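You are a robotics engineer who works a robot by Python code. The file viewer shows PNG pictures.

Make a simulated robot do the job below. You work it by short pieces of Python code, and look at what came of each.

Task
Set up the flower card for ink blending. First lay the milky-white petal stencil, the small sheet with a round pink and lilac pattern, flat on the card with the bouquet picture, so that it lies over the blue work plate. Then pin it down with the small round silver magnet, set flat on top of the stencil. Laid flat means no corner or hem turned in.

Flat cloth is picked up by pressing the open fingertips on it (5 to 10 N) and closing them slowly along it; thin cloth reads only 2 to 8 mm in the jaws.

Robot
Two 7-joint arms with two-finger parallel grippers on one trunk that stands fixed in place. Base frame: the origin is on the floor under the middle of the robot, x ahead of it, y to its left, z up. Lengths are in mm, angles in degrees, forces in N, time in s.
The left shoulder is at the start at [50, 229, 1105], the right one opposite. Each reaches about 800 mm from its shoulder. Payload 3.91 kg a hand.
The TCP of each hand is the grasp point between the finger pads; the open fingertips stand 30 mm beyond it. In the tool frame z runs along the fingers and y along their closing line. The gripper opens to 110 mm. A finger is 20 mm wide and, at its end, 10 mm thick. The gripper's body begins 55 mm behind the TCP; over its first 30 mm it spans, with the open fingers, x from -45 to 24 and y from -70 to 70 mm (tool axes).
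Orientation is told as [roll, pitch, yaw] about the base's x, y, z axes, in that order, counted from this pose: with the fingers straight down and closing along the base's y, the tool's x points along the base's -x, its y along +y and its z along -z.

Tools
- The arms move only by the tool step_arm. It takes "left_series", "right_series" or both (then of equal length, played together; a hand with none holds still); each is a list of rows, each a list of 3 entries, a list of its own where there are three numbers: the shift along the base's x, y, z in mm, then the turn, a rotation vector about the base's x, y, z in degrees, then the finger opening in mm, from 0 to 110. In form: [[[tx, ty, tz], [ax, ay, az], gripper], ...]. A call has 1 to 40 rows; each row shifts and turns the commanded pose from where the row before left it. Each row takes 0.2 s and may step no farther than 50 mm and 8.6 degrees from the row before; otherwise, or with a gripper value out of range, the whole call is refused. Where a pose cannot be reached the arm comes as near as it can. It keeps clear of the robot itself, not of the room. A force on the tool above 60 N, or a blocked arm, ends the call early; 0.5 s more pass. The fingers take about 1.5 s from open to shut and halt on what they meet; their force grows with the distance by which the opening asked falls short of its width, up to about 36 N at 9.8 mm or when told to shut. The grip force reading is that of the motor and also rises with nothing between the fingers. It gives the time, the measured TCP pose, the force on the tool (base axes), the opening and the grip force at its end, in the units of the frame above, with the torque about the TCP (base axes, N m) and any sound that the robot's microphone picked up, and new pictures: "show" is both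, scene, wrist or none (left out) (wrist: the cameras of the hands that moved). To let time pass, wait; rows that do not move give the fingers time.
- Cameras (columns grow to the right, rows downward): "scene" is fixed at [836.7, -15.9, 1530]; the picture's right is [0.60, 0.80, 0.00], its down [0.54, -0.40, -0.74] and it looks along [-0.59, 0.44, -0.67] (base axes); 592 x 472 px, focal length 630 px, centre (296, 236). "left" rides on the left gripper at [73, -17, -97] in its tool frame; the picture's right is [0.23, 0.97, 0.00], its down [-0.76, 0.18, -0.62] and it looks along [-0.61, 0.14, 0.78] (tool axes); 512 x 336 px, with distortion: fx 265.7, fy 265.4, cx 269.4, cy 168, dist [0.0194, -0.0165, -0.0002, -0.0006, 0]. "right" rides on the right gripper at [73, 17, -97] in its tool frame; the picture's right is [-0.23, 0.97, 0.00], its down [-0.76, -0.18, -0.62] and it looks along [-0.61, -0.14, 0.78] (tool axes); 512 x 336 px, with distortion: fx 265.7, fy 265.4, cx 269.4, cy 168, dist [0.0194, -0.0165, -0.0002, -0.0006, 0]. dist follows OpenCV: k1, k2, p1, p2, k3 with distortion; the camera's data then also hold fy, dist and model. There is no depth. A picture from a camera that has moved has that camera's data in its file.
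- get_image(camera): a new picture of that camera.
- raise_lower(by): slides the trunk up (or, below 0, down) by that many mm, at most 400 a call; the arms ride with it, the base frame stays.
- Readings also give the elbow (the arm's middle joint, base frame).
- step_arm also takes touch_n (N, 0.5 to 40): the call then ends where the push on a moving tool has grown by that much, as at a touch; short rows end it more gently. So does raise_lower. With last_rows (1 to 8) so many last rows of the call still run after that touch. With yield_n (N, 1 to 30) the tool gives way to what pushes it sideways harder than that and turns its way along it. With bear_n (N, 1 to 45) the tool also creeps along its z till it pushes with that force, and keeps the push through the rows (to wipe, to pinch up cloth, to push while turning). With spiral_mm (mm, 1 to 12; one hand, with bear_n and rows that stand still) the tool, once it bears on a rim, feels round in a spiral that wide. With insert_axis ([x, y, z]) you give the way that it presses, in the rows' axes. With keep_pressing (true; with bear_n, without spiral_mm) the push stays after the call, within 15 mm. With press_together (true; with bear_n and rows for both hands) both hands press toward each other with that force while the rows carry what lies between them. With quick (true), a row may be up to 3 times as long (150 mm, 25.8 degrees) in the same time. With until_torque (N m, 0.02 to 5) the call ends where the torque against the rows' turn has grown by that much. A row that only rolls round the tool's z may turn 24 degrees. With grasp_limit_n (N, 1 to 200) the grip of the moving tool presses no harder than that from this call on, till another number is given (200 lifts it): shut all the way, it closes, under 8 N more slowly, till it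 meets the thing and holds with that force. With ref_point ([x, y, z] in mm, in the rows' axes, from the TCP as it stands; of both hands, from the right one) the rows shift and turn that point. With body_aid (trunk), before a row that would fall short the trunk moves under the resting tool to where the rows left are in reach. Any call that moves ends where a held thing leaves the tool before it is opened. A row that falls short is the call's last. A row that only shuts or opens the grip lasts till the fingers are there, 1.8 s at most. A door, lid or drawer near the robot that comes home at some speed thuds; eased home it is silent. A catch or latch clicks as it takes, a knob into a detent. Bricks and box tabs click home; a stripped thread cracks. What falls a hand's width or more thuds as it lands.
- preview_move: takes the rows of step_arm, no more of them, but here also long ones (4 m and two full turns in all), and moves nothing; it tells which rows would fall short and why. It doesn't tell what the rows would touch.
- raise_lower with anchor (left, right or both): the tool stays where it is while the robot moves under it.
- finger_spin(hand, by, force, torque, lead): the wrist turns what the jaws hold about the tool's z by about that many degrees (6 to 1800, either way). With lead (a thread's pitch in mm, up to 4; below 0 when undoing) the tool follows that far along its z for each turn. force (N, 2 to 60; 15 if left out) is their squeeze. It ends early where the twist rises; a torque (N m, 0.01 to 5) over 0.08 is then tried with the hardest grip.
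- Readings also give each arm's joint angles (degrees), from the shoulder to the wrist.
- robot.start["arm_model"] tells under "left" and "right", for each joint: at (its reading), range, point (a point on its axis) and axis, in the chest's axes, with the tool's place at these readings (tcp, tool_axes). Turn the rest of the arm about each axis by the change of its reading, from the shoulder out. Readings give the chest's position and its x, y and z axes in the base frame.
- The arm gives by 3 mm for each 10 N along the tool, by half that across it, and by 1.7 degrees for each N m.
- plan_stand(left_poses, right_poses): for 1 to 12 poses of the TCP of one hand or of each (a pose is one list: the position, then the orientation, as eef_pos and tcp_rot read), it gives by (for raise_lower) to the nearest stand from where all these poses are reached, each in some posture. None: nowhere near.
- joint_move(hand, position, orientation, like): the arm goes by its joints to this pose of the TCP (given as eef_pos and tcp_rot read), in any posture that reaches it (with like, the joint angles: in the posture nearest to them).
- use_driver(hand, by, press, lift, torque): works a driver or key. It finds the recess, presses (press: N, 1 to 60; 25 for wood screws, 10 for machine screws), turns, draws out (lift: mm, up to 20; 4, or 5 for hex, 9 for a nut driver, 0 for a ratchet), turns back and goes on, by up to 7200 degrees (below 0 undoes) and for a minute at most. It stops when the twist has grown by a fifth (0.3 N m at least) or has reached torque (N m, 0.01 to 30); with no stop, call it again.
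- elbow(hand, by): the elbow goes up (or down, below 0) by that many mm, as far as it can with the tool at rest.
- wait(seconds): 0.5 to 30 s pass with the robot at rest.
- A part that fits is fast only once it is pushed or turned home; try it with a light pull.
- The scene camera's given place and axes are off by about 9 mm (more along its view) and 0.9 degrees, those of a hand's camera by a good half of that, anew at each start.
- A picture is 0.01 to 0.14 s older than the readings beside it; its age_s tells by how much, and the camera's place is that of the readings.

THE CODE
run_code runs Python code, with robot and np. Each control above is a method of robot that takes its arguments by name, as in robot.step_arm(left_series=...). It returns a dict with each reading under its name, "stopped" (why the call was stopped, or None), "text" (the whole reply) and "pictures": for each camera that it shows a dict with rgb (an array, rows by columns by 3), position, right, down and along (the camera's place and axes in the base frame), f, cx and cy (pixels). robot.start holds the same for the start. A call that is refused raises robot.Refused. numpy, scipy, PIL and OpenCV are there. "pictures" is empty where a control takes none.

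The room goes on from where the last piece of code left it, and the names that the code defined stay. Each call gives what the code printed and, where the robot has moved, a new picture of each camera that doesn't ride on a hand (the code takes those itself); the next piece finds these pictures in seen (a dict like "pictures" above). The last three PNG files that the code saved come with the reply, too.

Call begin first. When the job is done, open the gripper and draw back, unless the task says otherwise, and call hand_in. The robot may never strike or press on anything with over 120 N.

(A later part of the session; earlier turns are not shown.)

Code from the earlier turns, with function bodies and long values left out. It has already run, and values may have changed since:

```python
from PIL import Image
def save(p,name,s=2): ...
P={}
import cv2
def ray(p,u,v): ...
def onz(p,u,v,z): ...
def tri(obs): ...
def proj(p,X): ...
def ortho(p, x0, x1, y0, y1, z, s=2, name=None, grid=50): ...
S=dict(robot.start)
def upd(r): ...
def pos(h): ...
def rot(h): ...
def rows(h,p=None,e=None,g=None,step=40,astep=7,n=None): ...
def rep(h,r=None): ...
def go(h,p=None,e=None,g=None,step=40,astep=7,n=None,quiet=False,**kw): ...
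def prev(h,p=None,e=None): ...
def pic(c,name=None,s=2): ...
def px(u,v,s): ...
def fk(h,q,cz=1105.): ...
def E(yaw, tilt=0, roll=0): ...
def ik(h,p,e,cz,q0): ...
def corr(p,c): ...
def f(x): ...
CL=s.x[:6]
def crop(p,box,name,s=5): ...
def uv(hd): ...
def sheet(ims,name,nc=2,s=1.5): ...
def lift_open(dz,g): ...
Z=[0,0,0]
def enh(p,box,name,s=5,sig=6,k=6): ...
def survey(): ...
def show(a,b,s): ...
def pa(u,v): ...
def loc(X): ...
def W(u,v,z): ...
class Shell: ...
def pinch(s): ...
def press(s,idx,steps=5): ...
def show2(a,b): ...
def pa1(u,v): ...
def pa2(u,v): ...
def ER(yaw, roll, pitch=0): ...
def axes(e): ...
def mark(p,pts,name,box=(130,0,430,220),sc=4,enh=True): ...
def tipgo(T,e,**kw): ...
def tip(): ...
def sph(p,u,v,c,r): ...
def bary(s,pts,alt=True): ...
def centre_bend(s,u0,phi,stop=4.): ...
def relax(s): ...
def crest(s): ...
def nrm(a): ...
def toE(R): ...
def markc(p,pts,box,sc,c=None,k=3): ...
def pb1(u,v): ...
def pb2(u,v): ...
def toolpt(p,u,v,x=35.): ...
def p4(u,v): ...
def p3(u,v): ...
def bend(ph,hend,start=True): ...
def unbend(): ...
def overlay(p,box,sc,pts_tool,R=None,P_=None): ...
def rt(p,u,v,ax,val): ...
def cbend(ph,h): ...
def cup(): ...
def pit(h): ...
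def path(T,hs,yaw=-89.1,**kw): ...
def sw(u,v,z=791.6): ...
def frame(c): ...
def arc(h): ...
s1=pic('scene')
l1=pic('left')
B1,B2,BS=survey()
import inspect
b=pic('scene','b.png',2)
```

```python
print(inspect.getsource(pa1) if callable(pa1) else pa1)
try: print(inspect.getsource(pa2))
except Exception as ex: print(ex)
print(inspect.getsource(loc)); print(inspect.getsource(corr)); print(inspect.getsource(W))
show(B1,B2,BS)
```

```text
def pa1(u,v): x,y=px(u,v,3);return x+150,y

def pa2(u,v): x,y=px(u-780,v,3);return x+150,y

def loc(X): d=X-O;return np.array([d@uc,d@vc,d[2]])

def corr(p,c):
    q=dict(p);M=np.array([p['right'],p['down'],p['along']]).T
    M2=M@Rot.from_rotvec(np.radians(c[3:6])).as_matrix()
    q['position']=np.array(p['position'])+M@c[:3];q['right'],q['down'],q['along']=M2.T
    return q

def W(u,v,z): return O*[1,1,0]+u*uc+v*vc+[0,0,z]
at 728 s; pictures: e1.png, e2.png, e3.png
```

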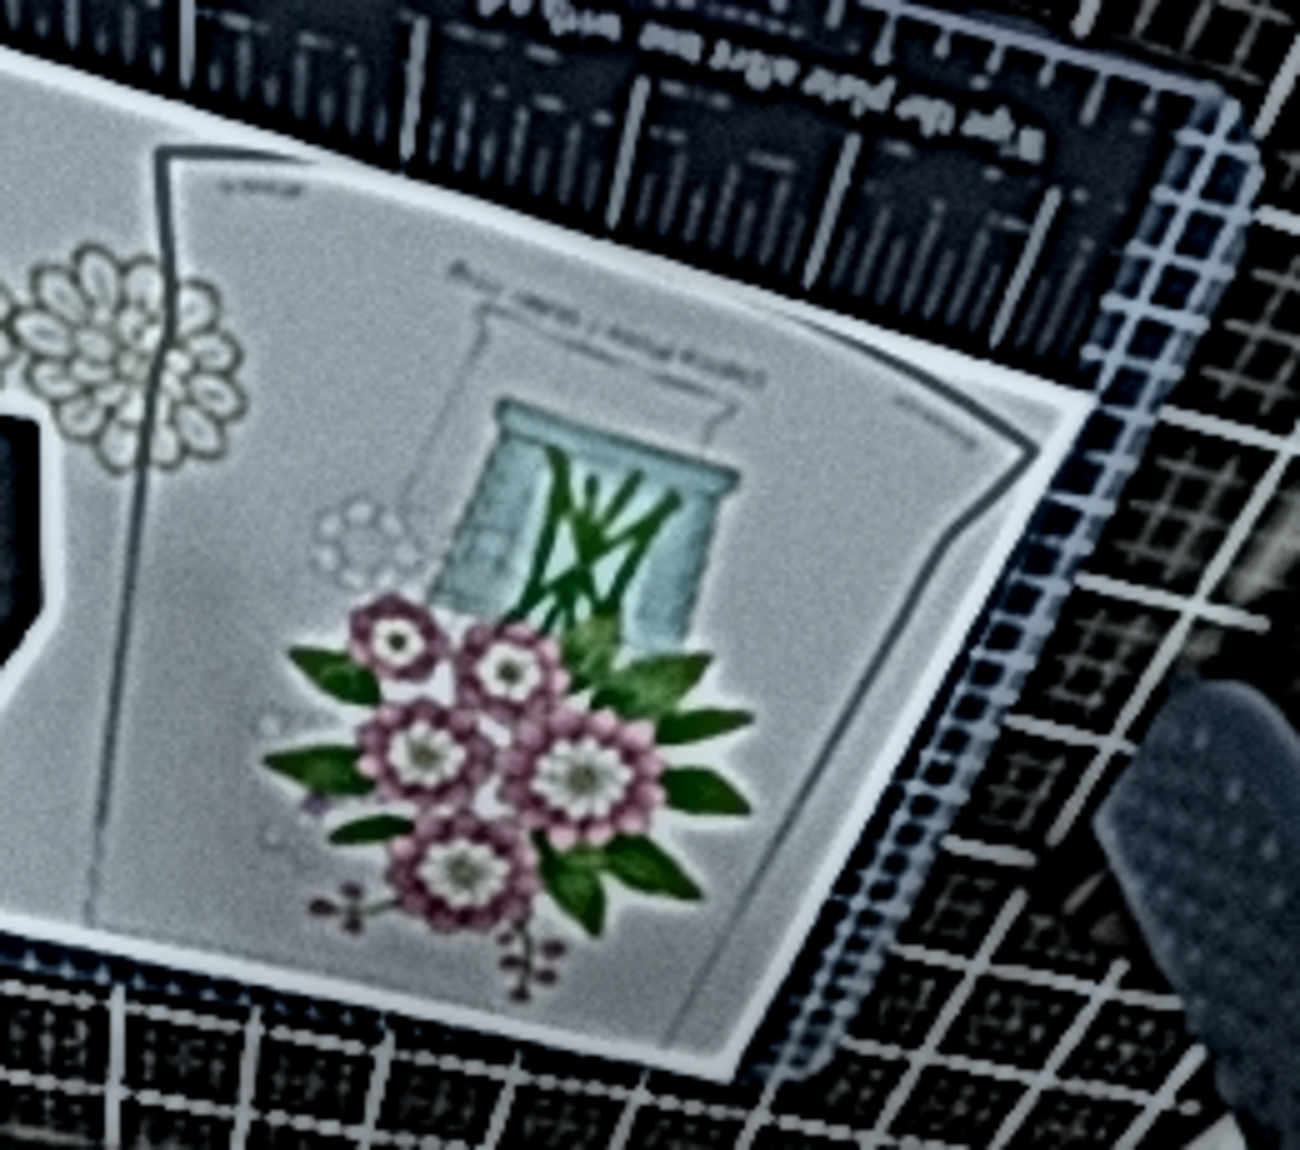

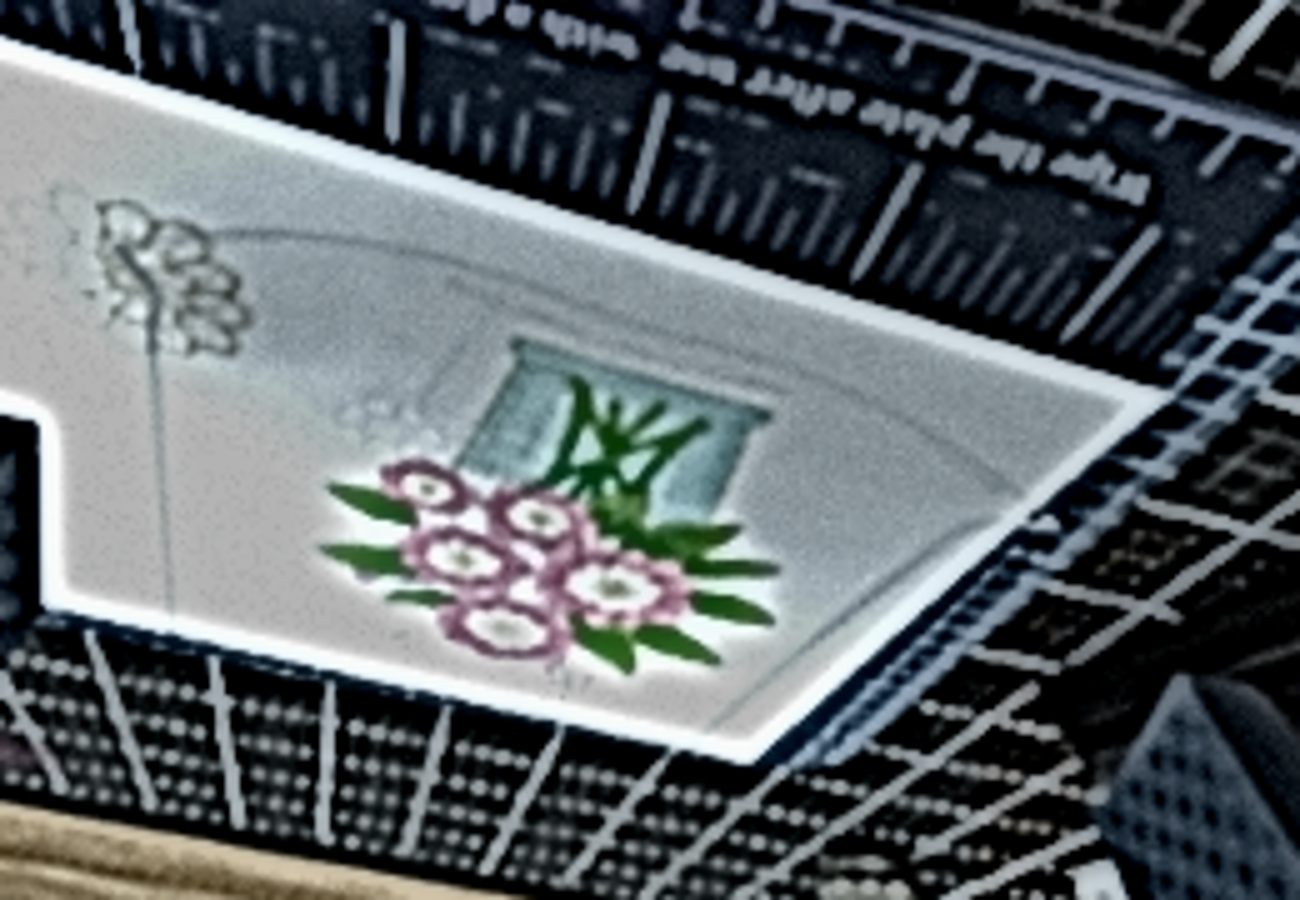

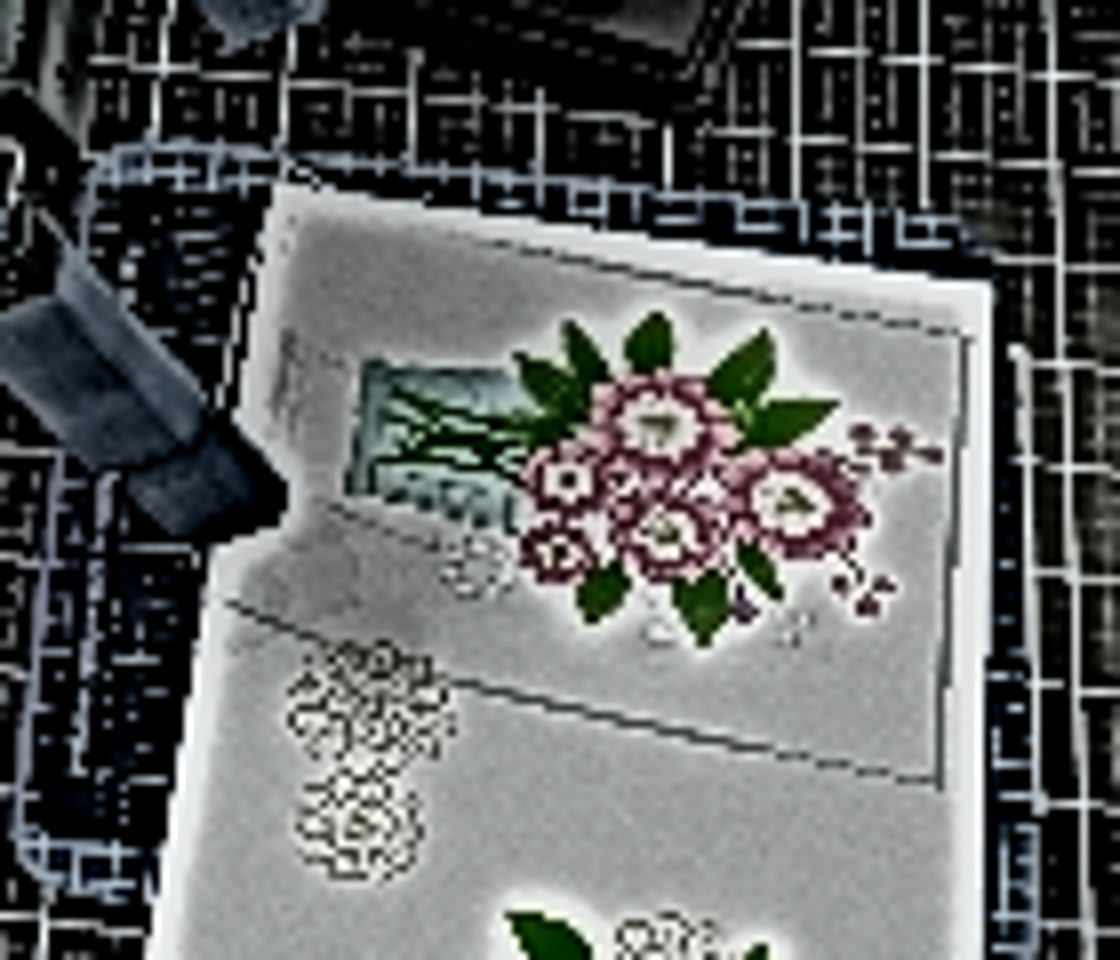

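```python
c1,c2=corr(B1,CL),corr(B2,CL)
def q(u,v): x,y=px(u,v,5);return x+150,y
for nm,a1,a2 in [('NR',(160,152),(108,255)),('NL',(1035,452),(1052,522)),('kinkR',(168,335),(155,305)),('kinkL',(945,545),(965,532)),('vaseR',(482,308),(478,303)),('vaseL',(738,405),(770,395))]:
    X,e=tri([(c1,*q(*a1)),(c2,*q(*a2))]); print(nm,loc(X).round(1),np.round(e,1))
for nm,pp in [('right edge',[(168,335),(150,450),(125,620),(100,830),(90,920)]),('left edge',[(945,545),(880,660),(800,800),(730,920),(665,1040)])]:
    print(nm,[loc(onz(c1,*q(*p_),792)).round(1).tolist() for p_ in pp])
```

```text
NR [   0.5 -116.4   17.8] [0. 0.]
NL [  3.6 -11.1  16. ] [0.2 0.2]
kinkR [  24.4 -116.5    5.3] [0.1 0.1]
kinkL [ 20.8 -13.2   8.5] [0.2 0.2]
vaseR [ 10.5 -80.1   3.3] [0.1 0.1]
vaseL [ 12.8 -44.6   2.7] [0.8 0.8]
right edge [[26.4, -117.7, 0.4], [42.5, -118.6, 0.4], [69.9, -119.9, 0.4], [111.1, -121.0, 0.4], [132.0, -121.4, 0.4]]
left edge [[23.9, -10.2, 0.4], [43.6, -11.2, 0.4], [71.3, -12.8, 0.4], [99.0, -14.7, 0.4], [131.0, -16.0, 0.4]]
at 728 s; pictures: none, as the robot has not moved
```

```python
go('left',W(15,-63,870),E(43,0),g=0,step=12,astep=5)
upd(robot.wait(seconds=1))
go('left',W(15,-63,831),step=8)
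r=go('left',W(15,-63,820),step=.3,touch_n=2.5)
upd(robot.wait(seconds=.6));rep('left')
T1=pic('left');TS=pic('scene');show(T1,T1,TS)
```

```text
left t 730.0 pos [415.0, 427.8, 871.1] rot [-0.4, 0.4, 42.9] F [0.0, -0.2, -1.2] T [-0.04, -0.02, -0.02] w 73.9 ff 0.0 stop None
left t 733.1 pos [413.8, 428.7, 829.9] rot [0.1, 0.2, 42.8] F [-0.1, -0.7, -0.1] T [0.05, 0.03, 0.0] w 10.2 ff 0.1 stop None
left t 740.3 pos [413.1, 427.5, 821.5] rot [-0.2, 0.2, 42.8] F [-0.1, 0.3, 2.6] T [0.04, 0.03, 0.01] w 0.0 ff 18.2 stop None
left t 740.9 pos [413.1, 427.5, 821.5] rot [-0.1, 0.2, 42.8] F [0.3, 0.7, 2.5] T [0.01, -0.02, 0.0] w 0.0 ff 18.2 stop None
at 741 s; pictures: scene, e1.png, e2.png, e3.png
```

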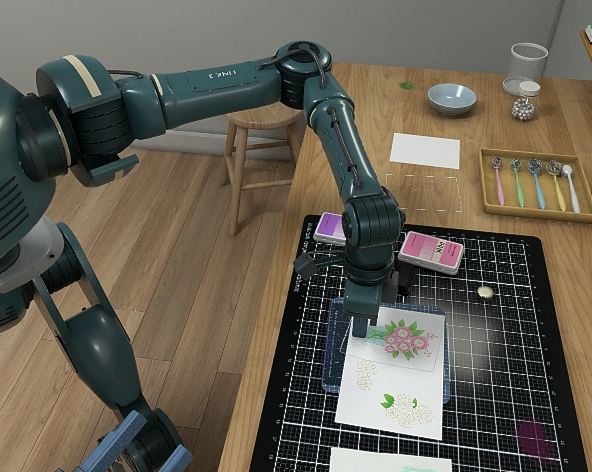

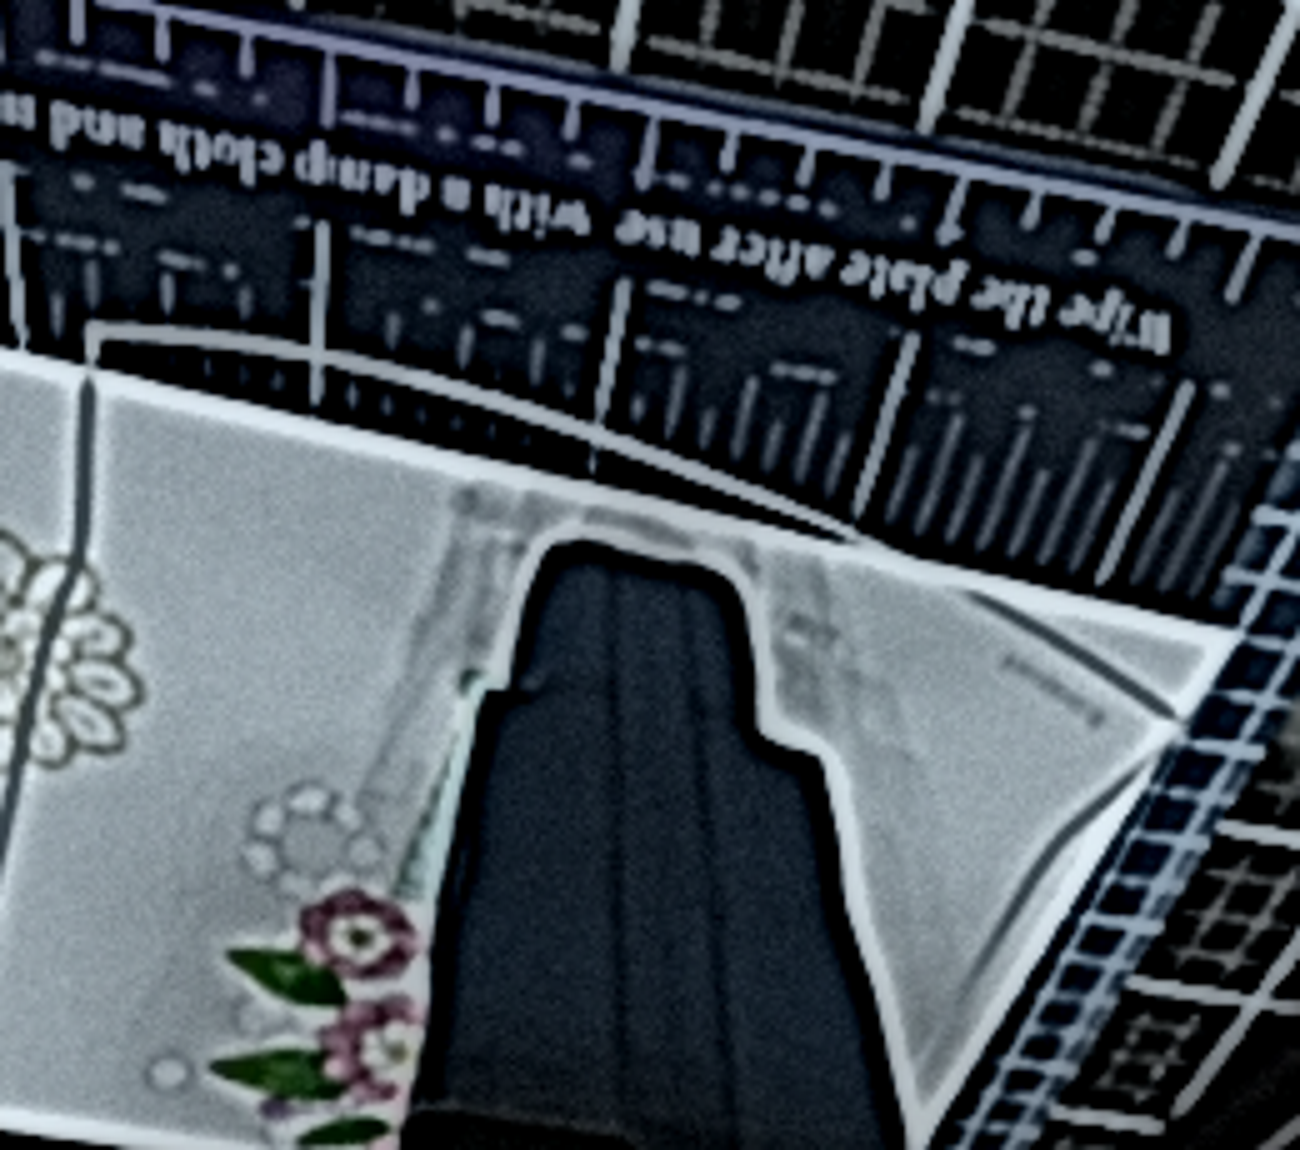

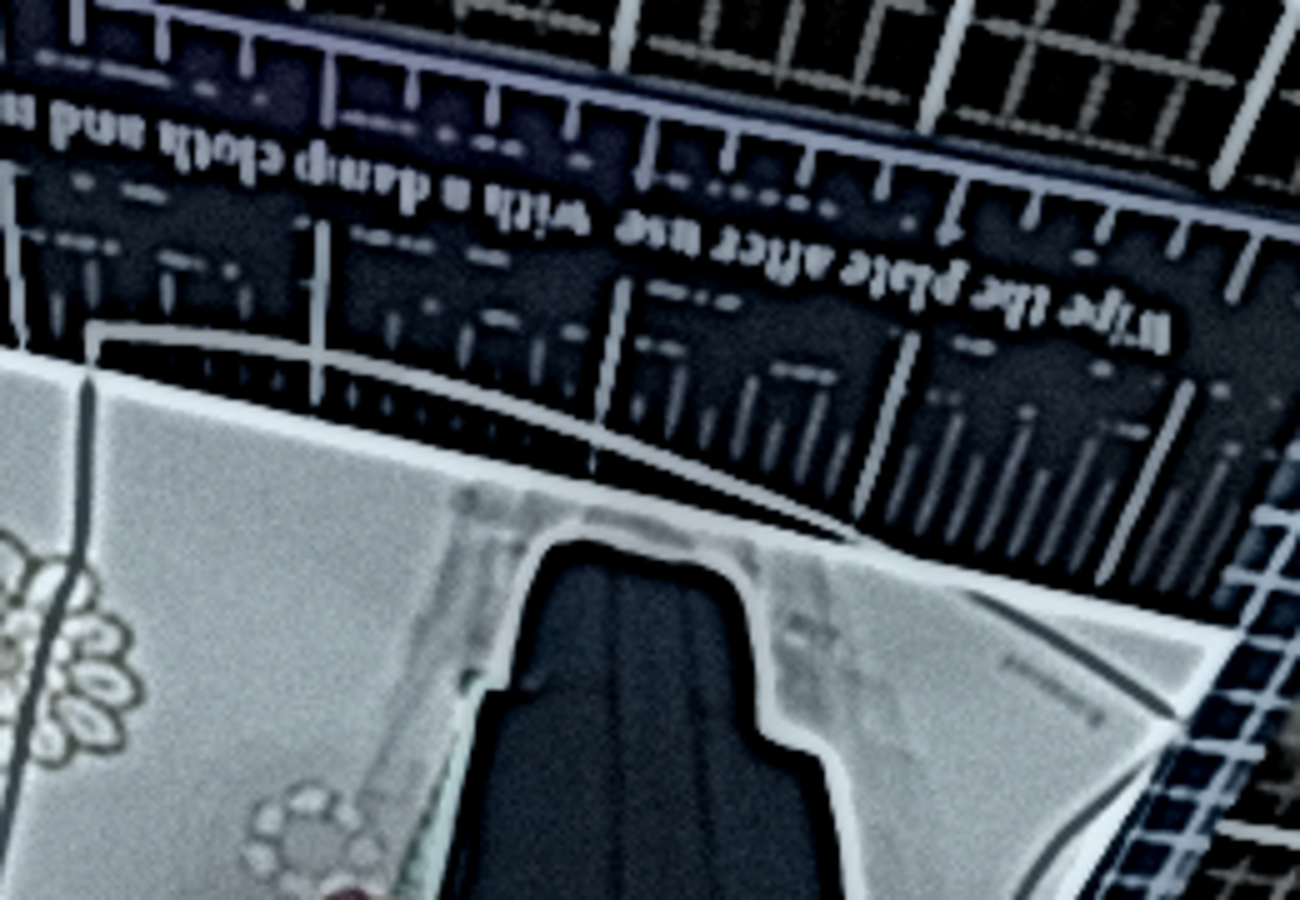

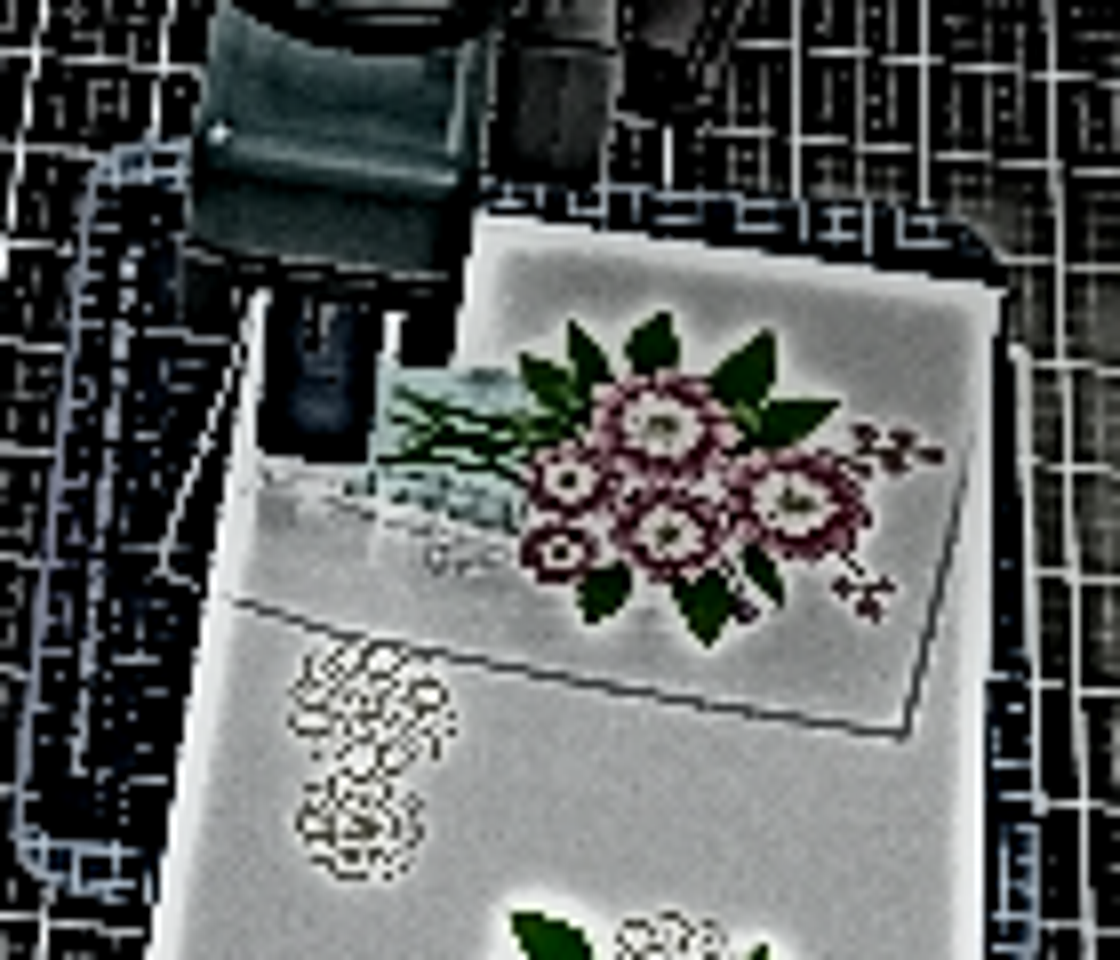

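```python
def enh(p,box,sc,k=6):
    g=p['rgb'].astype(np.float32).mean(2);d=g-cv2.GaussianBlur(g,(0,0),2.5)
    o=np.clip(p['rgb'].astype(np.float32)*.7+k*np.clip(d,-12,12)[...,None],0,255).astype(np.uint8)
    im=Image.fromarray(o).crop(box);return im.resize((im.width*sc,im.height*sc),Image.BICUBIC)
enh(T1,(60,0,460,290),3).save('a.png')
Image.fromarray(np.hstack([np.array(enh(BS,(320,280,460,400),6,3)),np.array(enh(TS,(320,280,460,400),6,3))])).save('b.png')
```

```text
at 741 s; pictures: a.png, b.png
```

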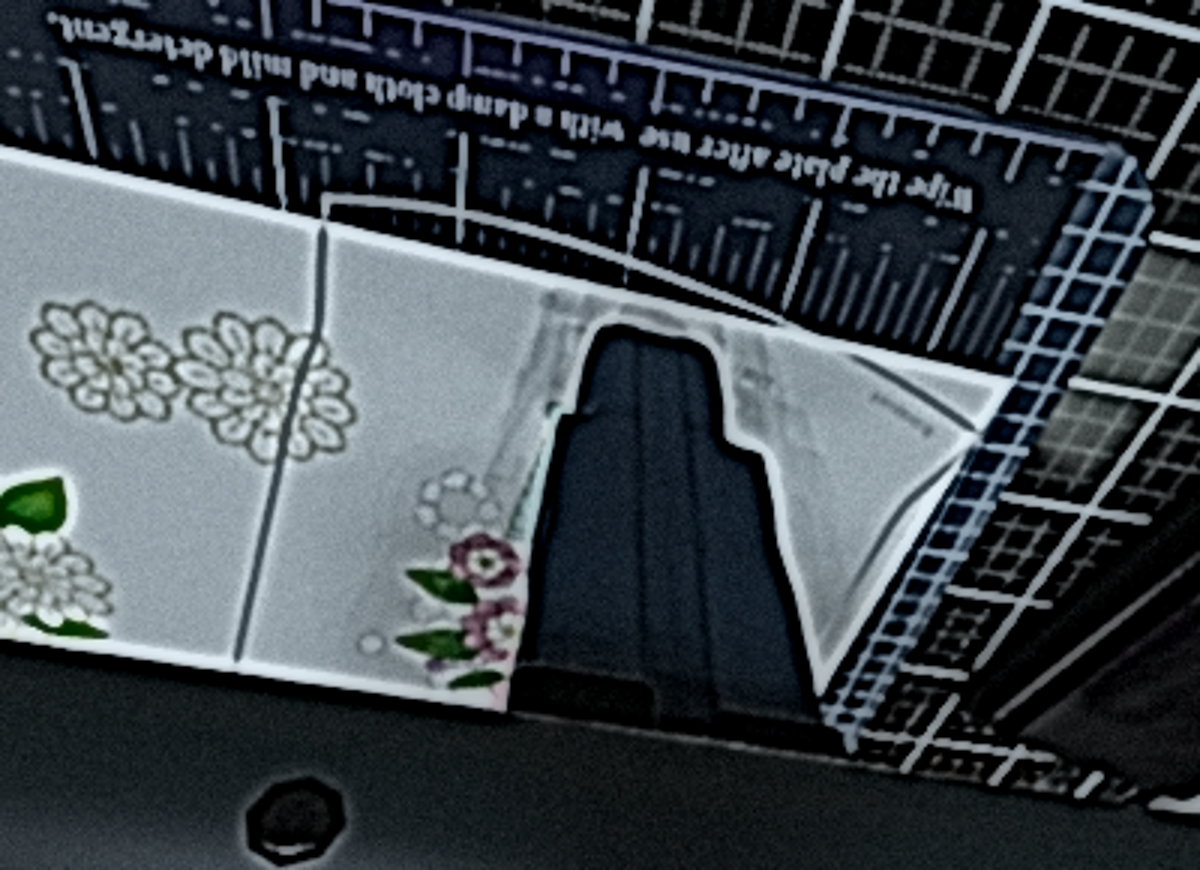

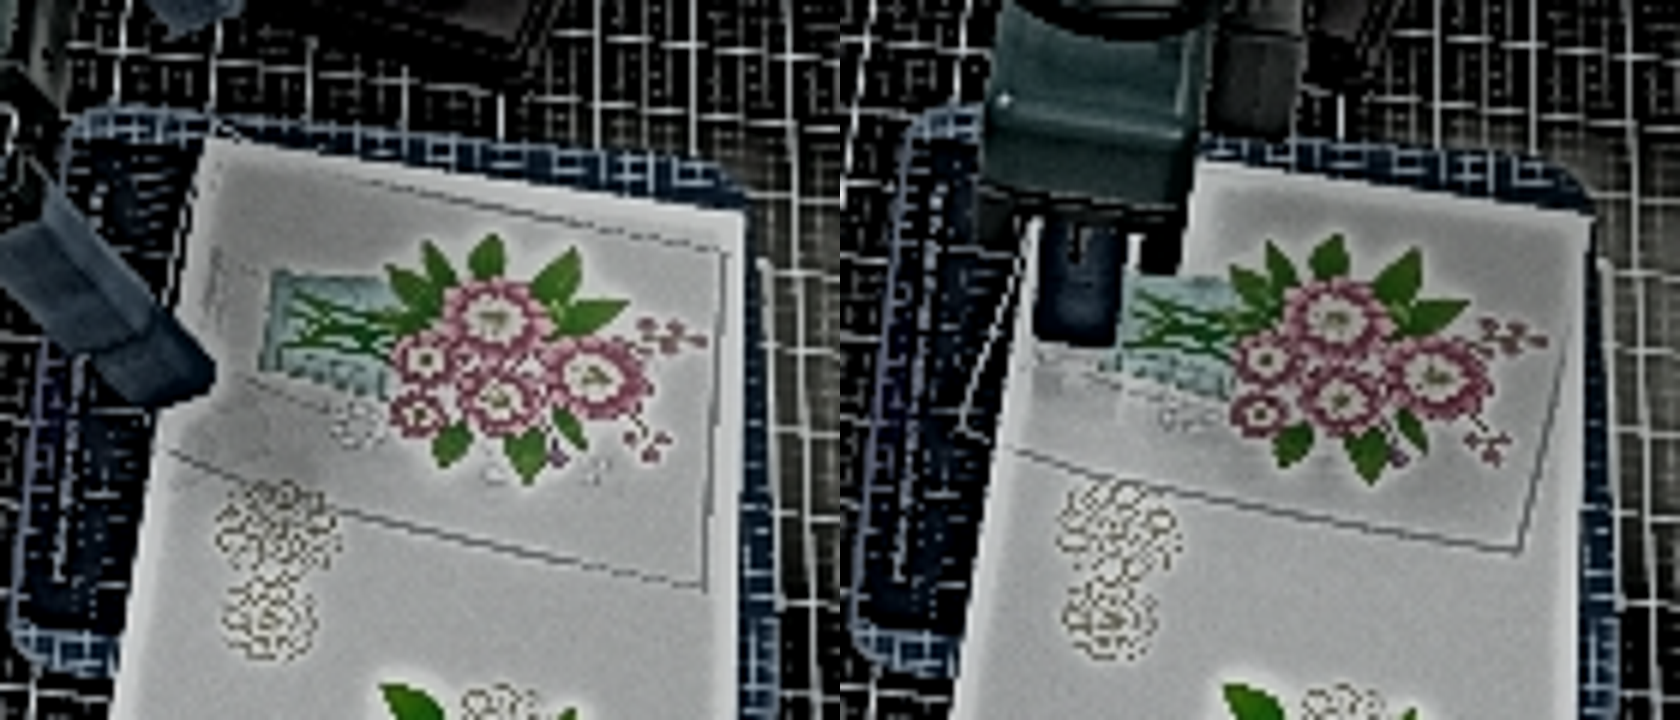

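```python
go('left',pos('left')+[0,0,10],step=1,quiet=True)
go('left',pos('left')+[0,0,30],step=6,quiet=True)
B1,B2,BS=survey(); show(B1,B2,BS)
```

```text
at 749 s; pictures: scene, e1.png, e2.png, e3.png
```

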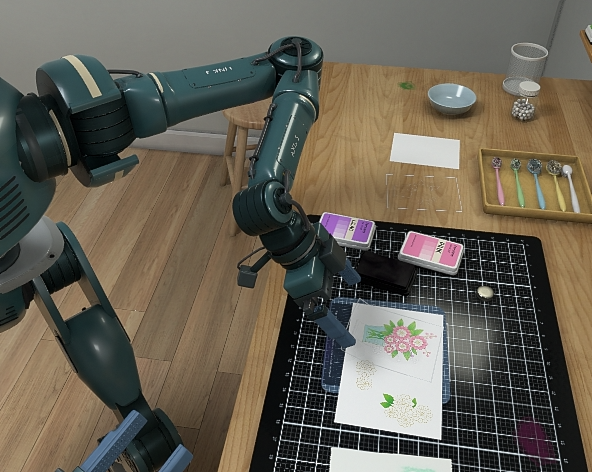

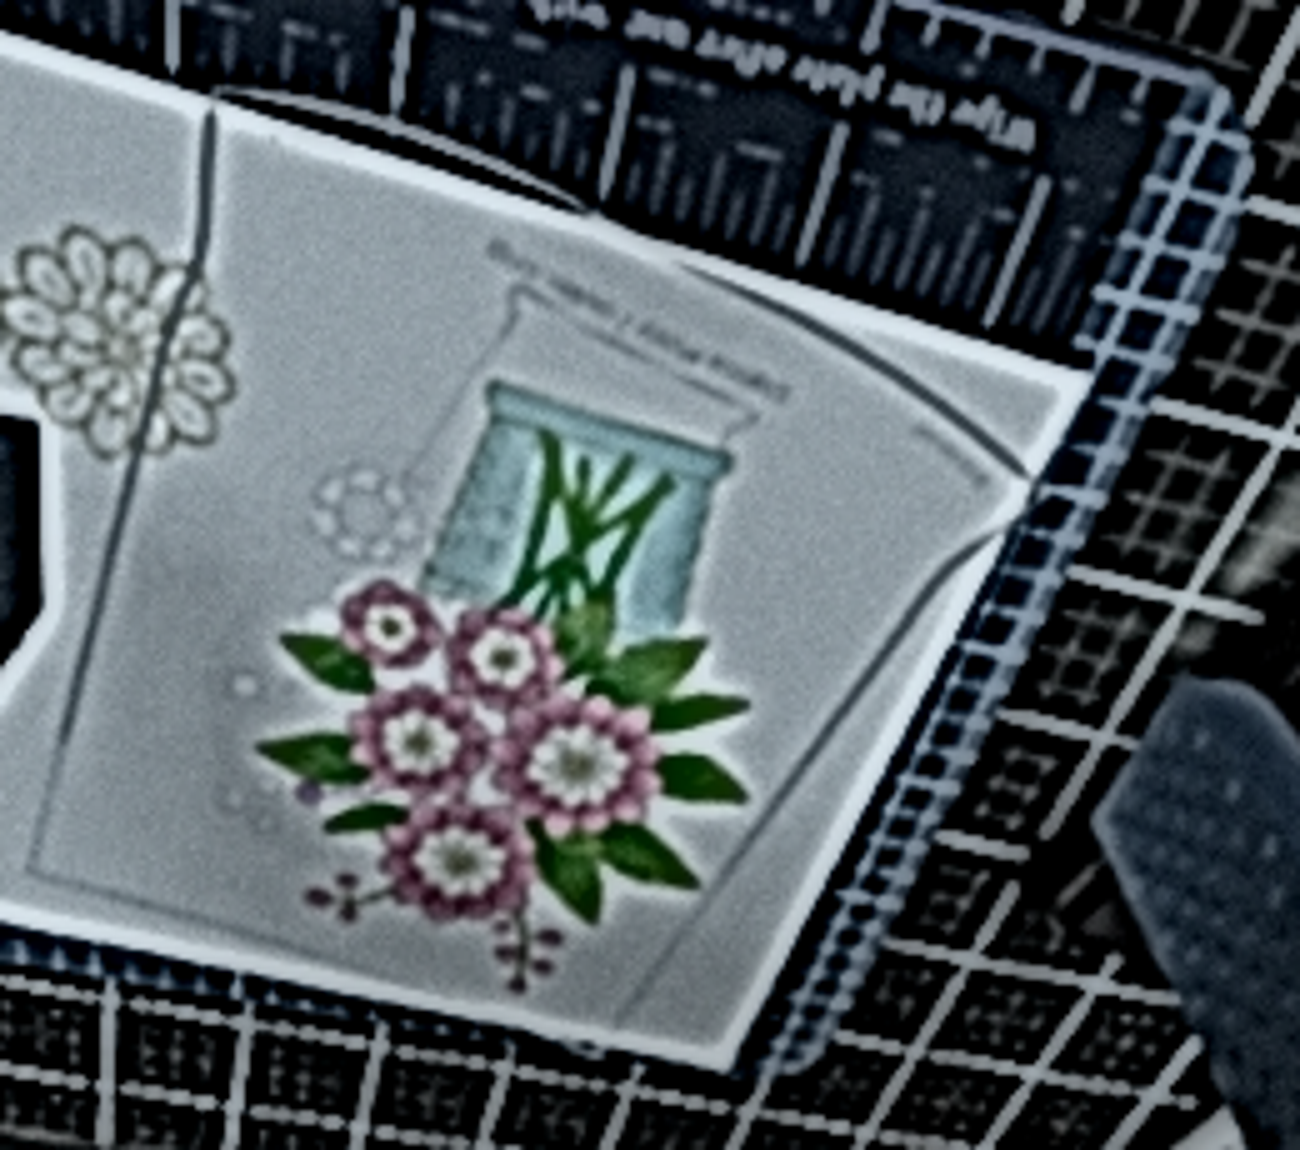

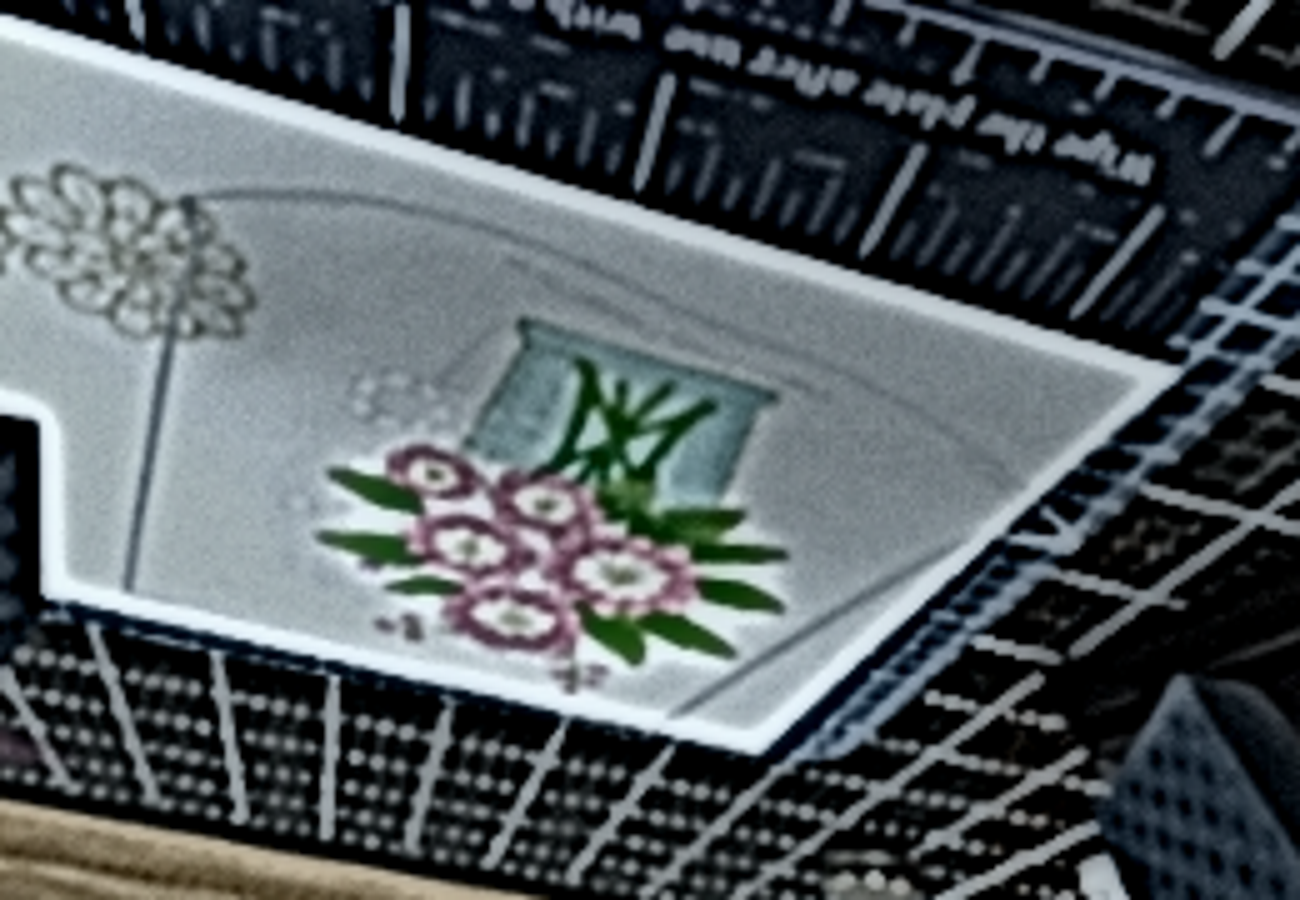

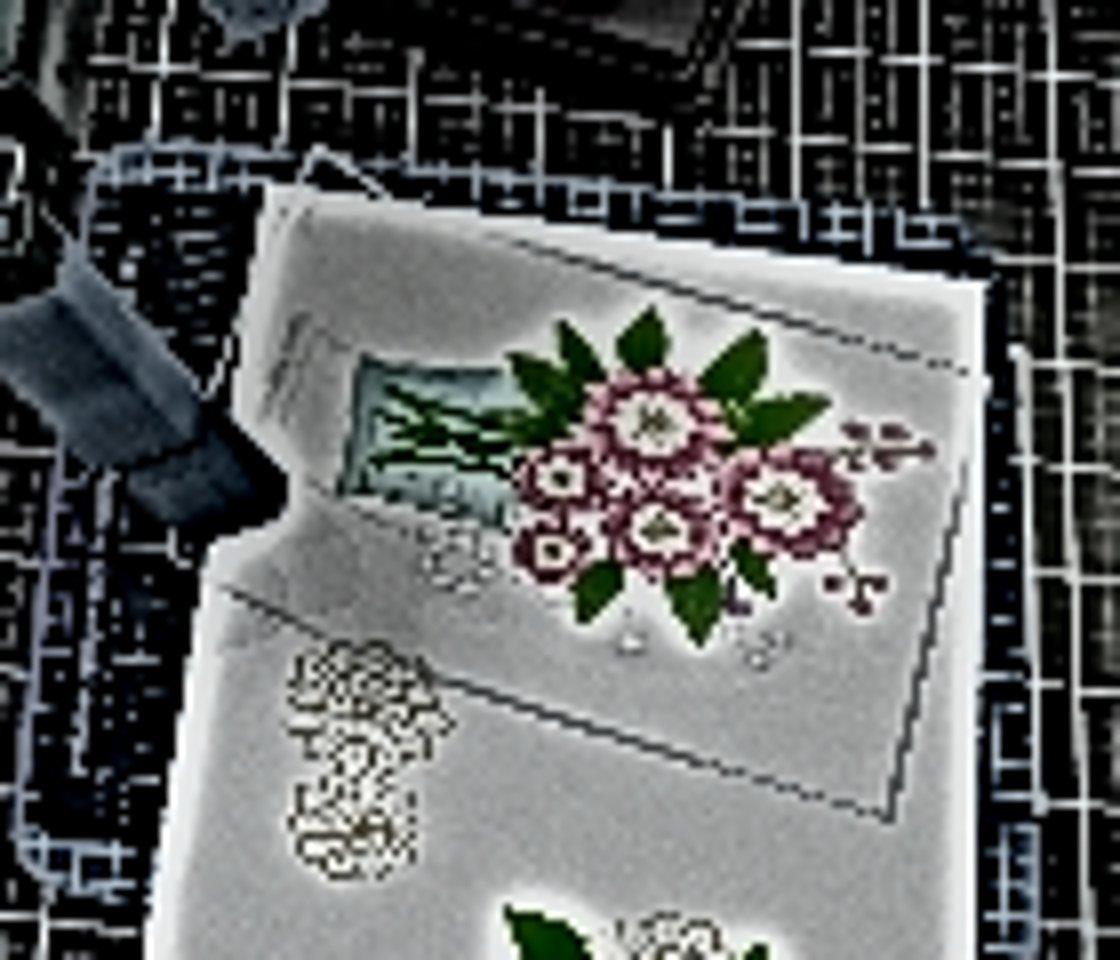

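```python
import linecache
fn=go.__code__.co_filename; print(fn, survey.__code__.co_filename, show2.__code__.co_filename, enh.__code__.co_filename)
```

```text
code4 code36 code45 code97
at 749 s; pictures: none, as the robot has not moved
```

```python
go('left',W(-40,-64,900),E(46,0),step=12,astep=5); upd(robot.wait(seconds=.8)); A1=pic('left'); print(S['left_joint angles'],S['left_elbow'])
prev('left',W(-95,-64,870),E(46,0))
go('left',W(-95,-64,870),E(46,0),step=12); upd(robot.wait(seconds=.8)); A2=pic('left'); print(S['left_joint angles'],S['left_elbow'])
Image.fromarray(np.vstack([cv2.resize(A1['rgb'],None,fx=2,fy=2,interpolation=cv2.INTER_CUBIC),cv2.resize(A2['rgb'],None,fx=2,fy=2,interpolation=cv2.INTER_CUBIC)])).save('a.png')
```

```text
left t 750.8 pos [374.7, 388.1, 901.2] rot [-0.1, 0.0, 46.0] F [0.8, -0.1, 0.7] T [-0.01, 0.02, 0.0] w 109.9 ff 0.1 stop None
[105.6, 82.1, -100.3, 114.9, 94.0, -93.6, 78.7] [111.0, 529.3, 1069.8]
every row is in reach
left t 753.1 pos [332.6, 352.8, 867.8] rot [0.2, 0.1, 46.1] F [-0.8, -1.3, 0.2] T [0.03, -0.03, -0.02] w 109.9 ff 0.1 stop None
[101.8, 85.2, -101.8, 126.8, 90.8, -89.6, 87.6] [95.5, 538.1, 1059.4]
at 754 s; pictures: scene, a.png
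```

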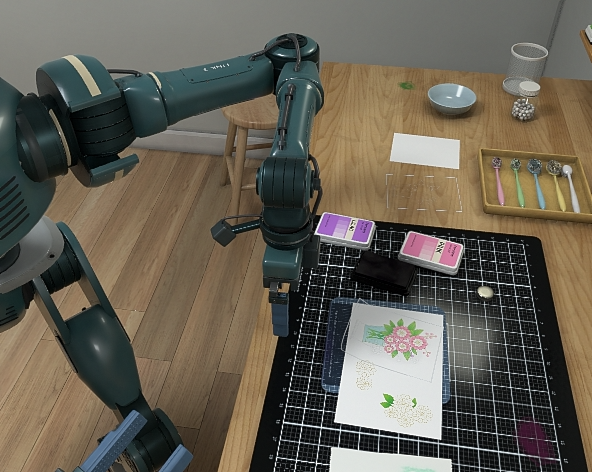

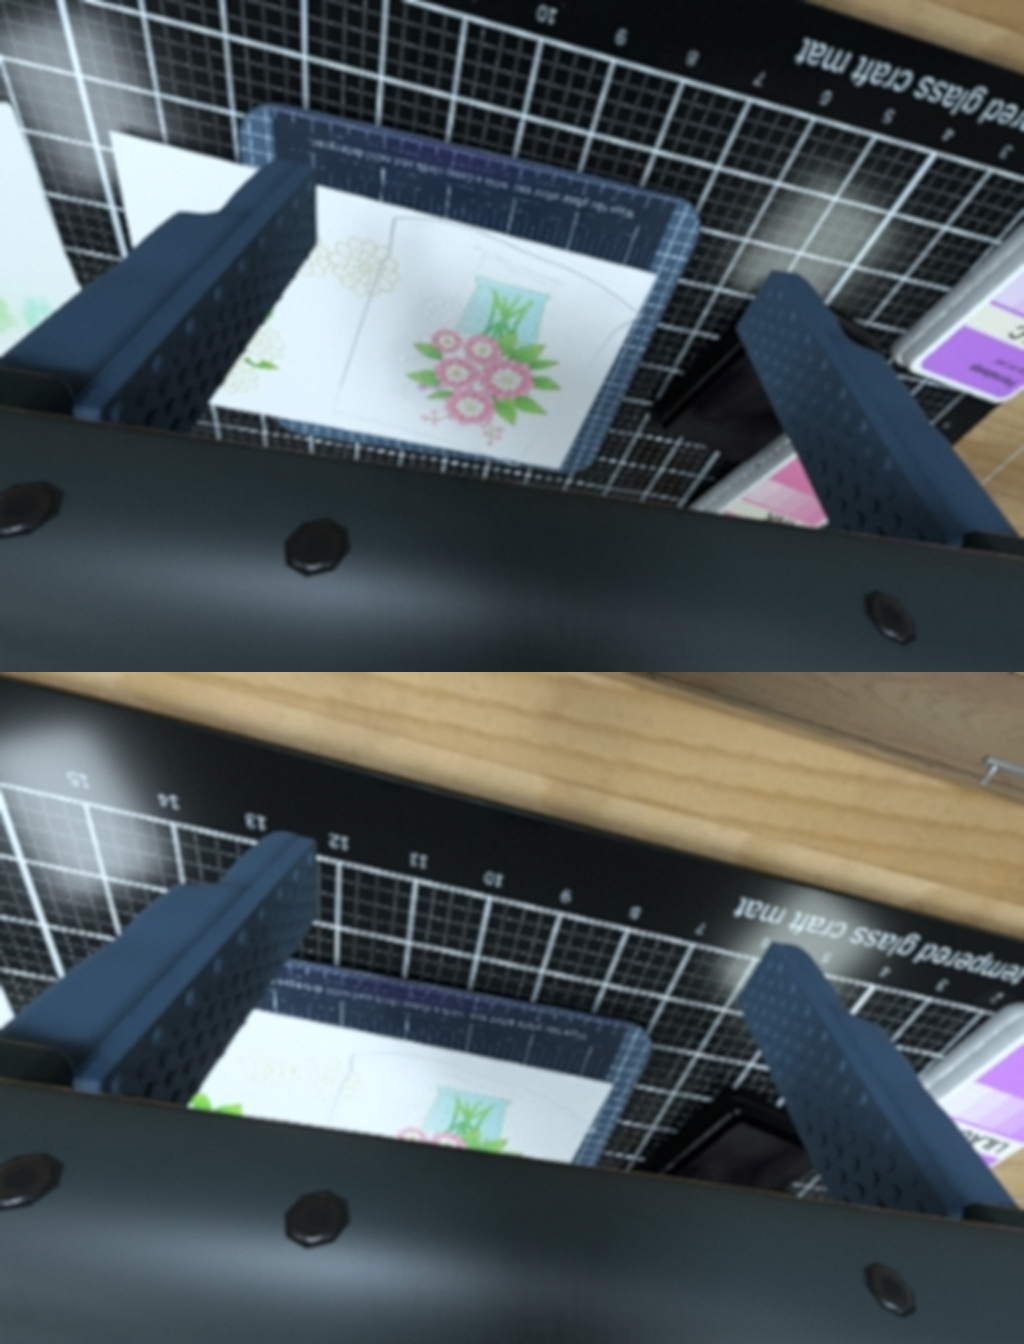

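```python
c=corr(A2,CL)
def f(u,v,z): return loc(onz(c,*px(u,v-672,2),z)).round(1)
print('table',[f(*a,782).tolist() for a in [(660,676),(850,740),(1020,797)]])
print('mat',[f(*a,786.5).tolist() for a in [(50,680),(500,795),(1020,925)]])
print('plate',[f(*a,790.5).tolist() for a in [(310,960),(620,1022)]])
print('card',[f(*a,791.6).tolist() for a in [(260,1010),(613,1086)]])
```

```text
table [[-150.3, -43.0, -9.6], [-151.7, 18.7, -9.6], [-153.5, 81.4, -9.6]]
mat [[-101.1, -205.5, -5.1], [-107.2, -78.3, -5.1], [-117.5, 114.2, -5.1]]
plate [[-29.7, -131.8, -1.1], [-35.5, -9.3, -1.1]]
card [[-0.2, -149.7, 0.0], [-0.5, 1.3, 0.0]]
at 754 s; pictures: none, as the robot has not moved
```

```python
c1,c2=corr(B1,CL),corr(B2,CL)
def curve3(c1,c2,pts1,pts2):
    P2=np.array([q(*a) for a in pts2]);out=[]
    t=np.linspace(0,len(P2)-1,600);D=np.stack([np.interp(t,np.arange(len(P2)),P2[:,k]) for k in (0,1)],1)
    for a in pts1:
        o,d=ray(c1,*q(*a));zs=np.arange(785,830,.1);X=o+d*((zs-o[2])/d[2])[:,None]
        U=proj(c2,X);dd=np.linalg.norm(U[:,None]-D[None],axis=2).min(1);i=dd.argmin();out.append(X[i]);print(loc(X[i]).round(1),dd[i].round(2))
    return np.array(out)
FE=curve3(c1,c2,[(213,95),(300,95),(400,118),(500,165),(590,213),(690,268),(800,320),(900,382),(970,432),(1040,487)],[(180,200),(250,192),(340,195),(430,212),(520,240),(600,280),(700,330),(830,372),(920,420),(1020,485),(1060,530)])
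for nm,a1,a2 in [('NR',(213,95),(180,200)),('NL',(1040,487),(1060,535)),('kinkR',(200,265),(178,285)),('kinkL',(945,570),(965,545))]:
    X,e=tri([(c1,*q(*a1)),(c2,*q(*a2))]); print(nm,loc(X).round(1),np.round(e,1))
print('FR',loc(onz(c1,*q(30,868),792.3)),'FL',loc(onz(c1,*q(598,1050),792.3)))
print('card NL',loc(onz(c1,*q(1095,378),791.6)),'FL',loc(onz(c1,*q(728,1068),791.6)))
Image.fromarray(np.hstack([np.array(enh(B1,(170,0,240,90),9)),np.array(enh(B1,(300,50,380,140),9))])).save('a.png')
```

```text
[  -7.  -109.2   17.5] 0.09
[  -9.3 -100.8   15.7] 0.06
[ -9.8 -90.5  13.9] 0.14
[ -8.2 -79.3  12.2] 0.14
[ -6.5 -68.4  13. ] 0.07
[ -4.4 -55.9  13.4] 0.17
[ -2.5 -41.6  12.7] 0.11
[  0.4 -27.7  14. ] 0.14
[  3.2 -17.4  15.2] 0.05
[ 6.2 -7.1 17.9] 4.89
NR [  -7.1 -109.5   18. ] [0.4 0.4]
NL [ 6.4 -8.5 18.1] [1.3 1.3]
kinkR [  11.7 -110.9   13.4] [1.3 1.3]
kinkL [ 22.4 -12.2  12. ] [1.4 1.4]
FR [ 122.43 -129.22    0.7 ] FL [136.83 -24.66   0.7 ]
card NL [-3.52  0.51  0.  ] FL [134.9    0.85   0.  ]
at 754 s; pictures: a.png
```

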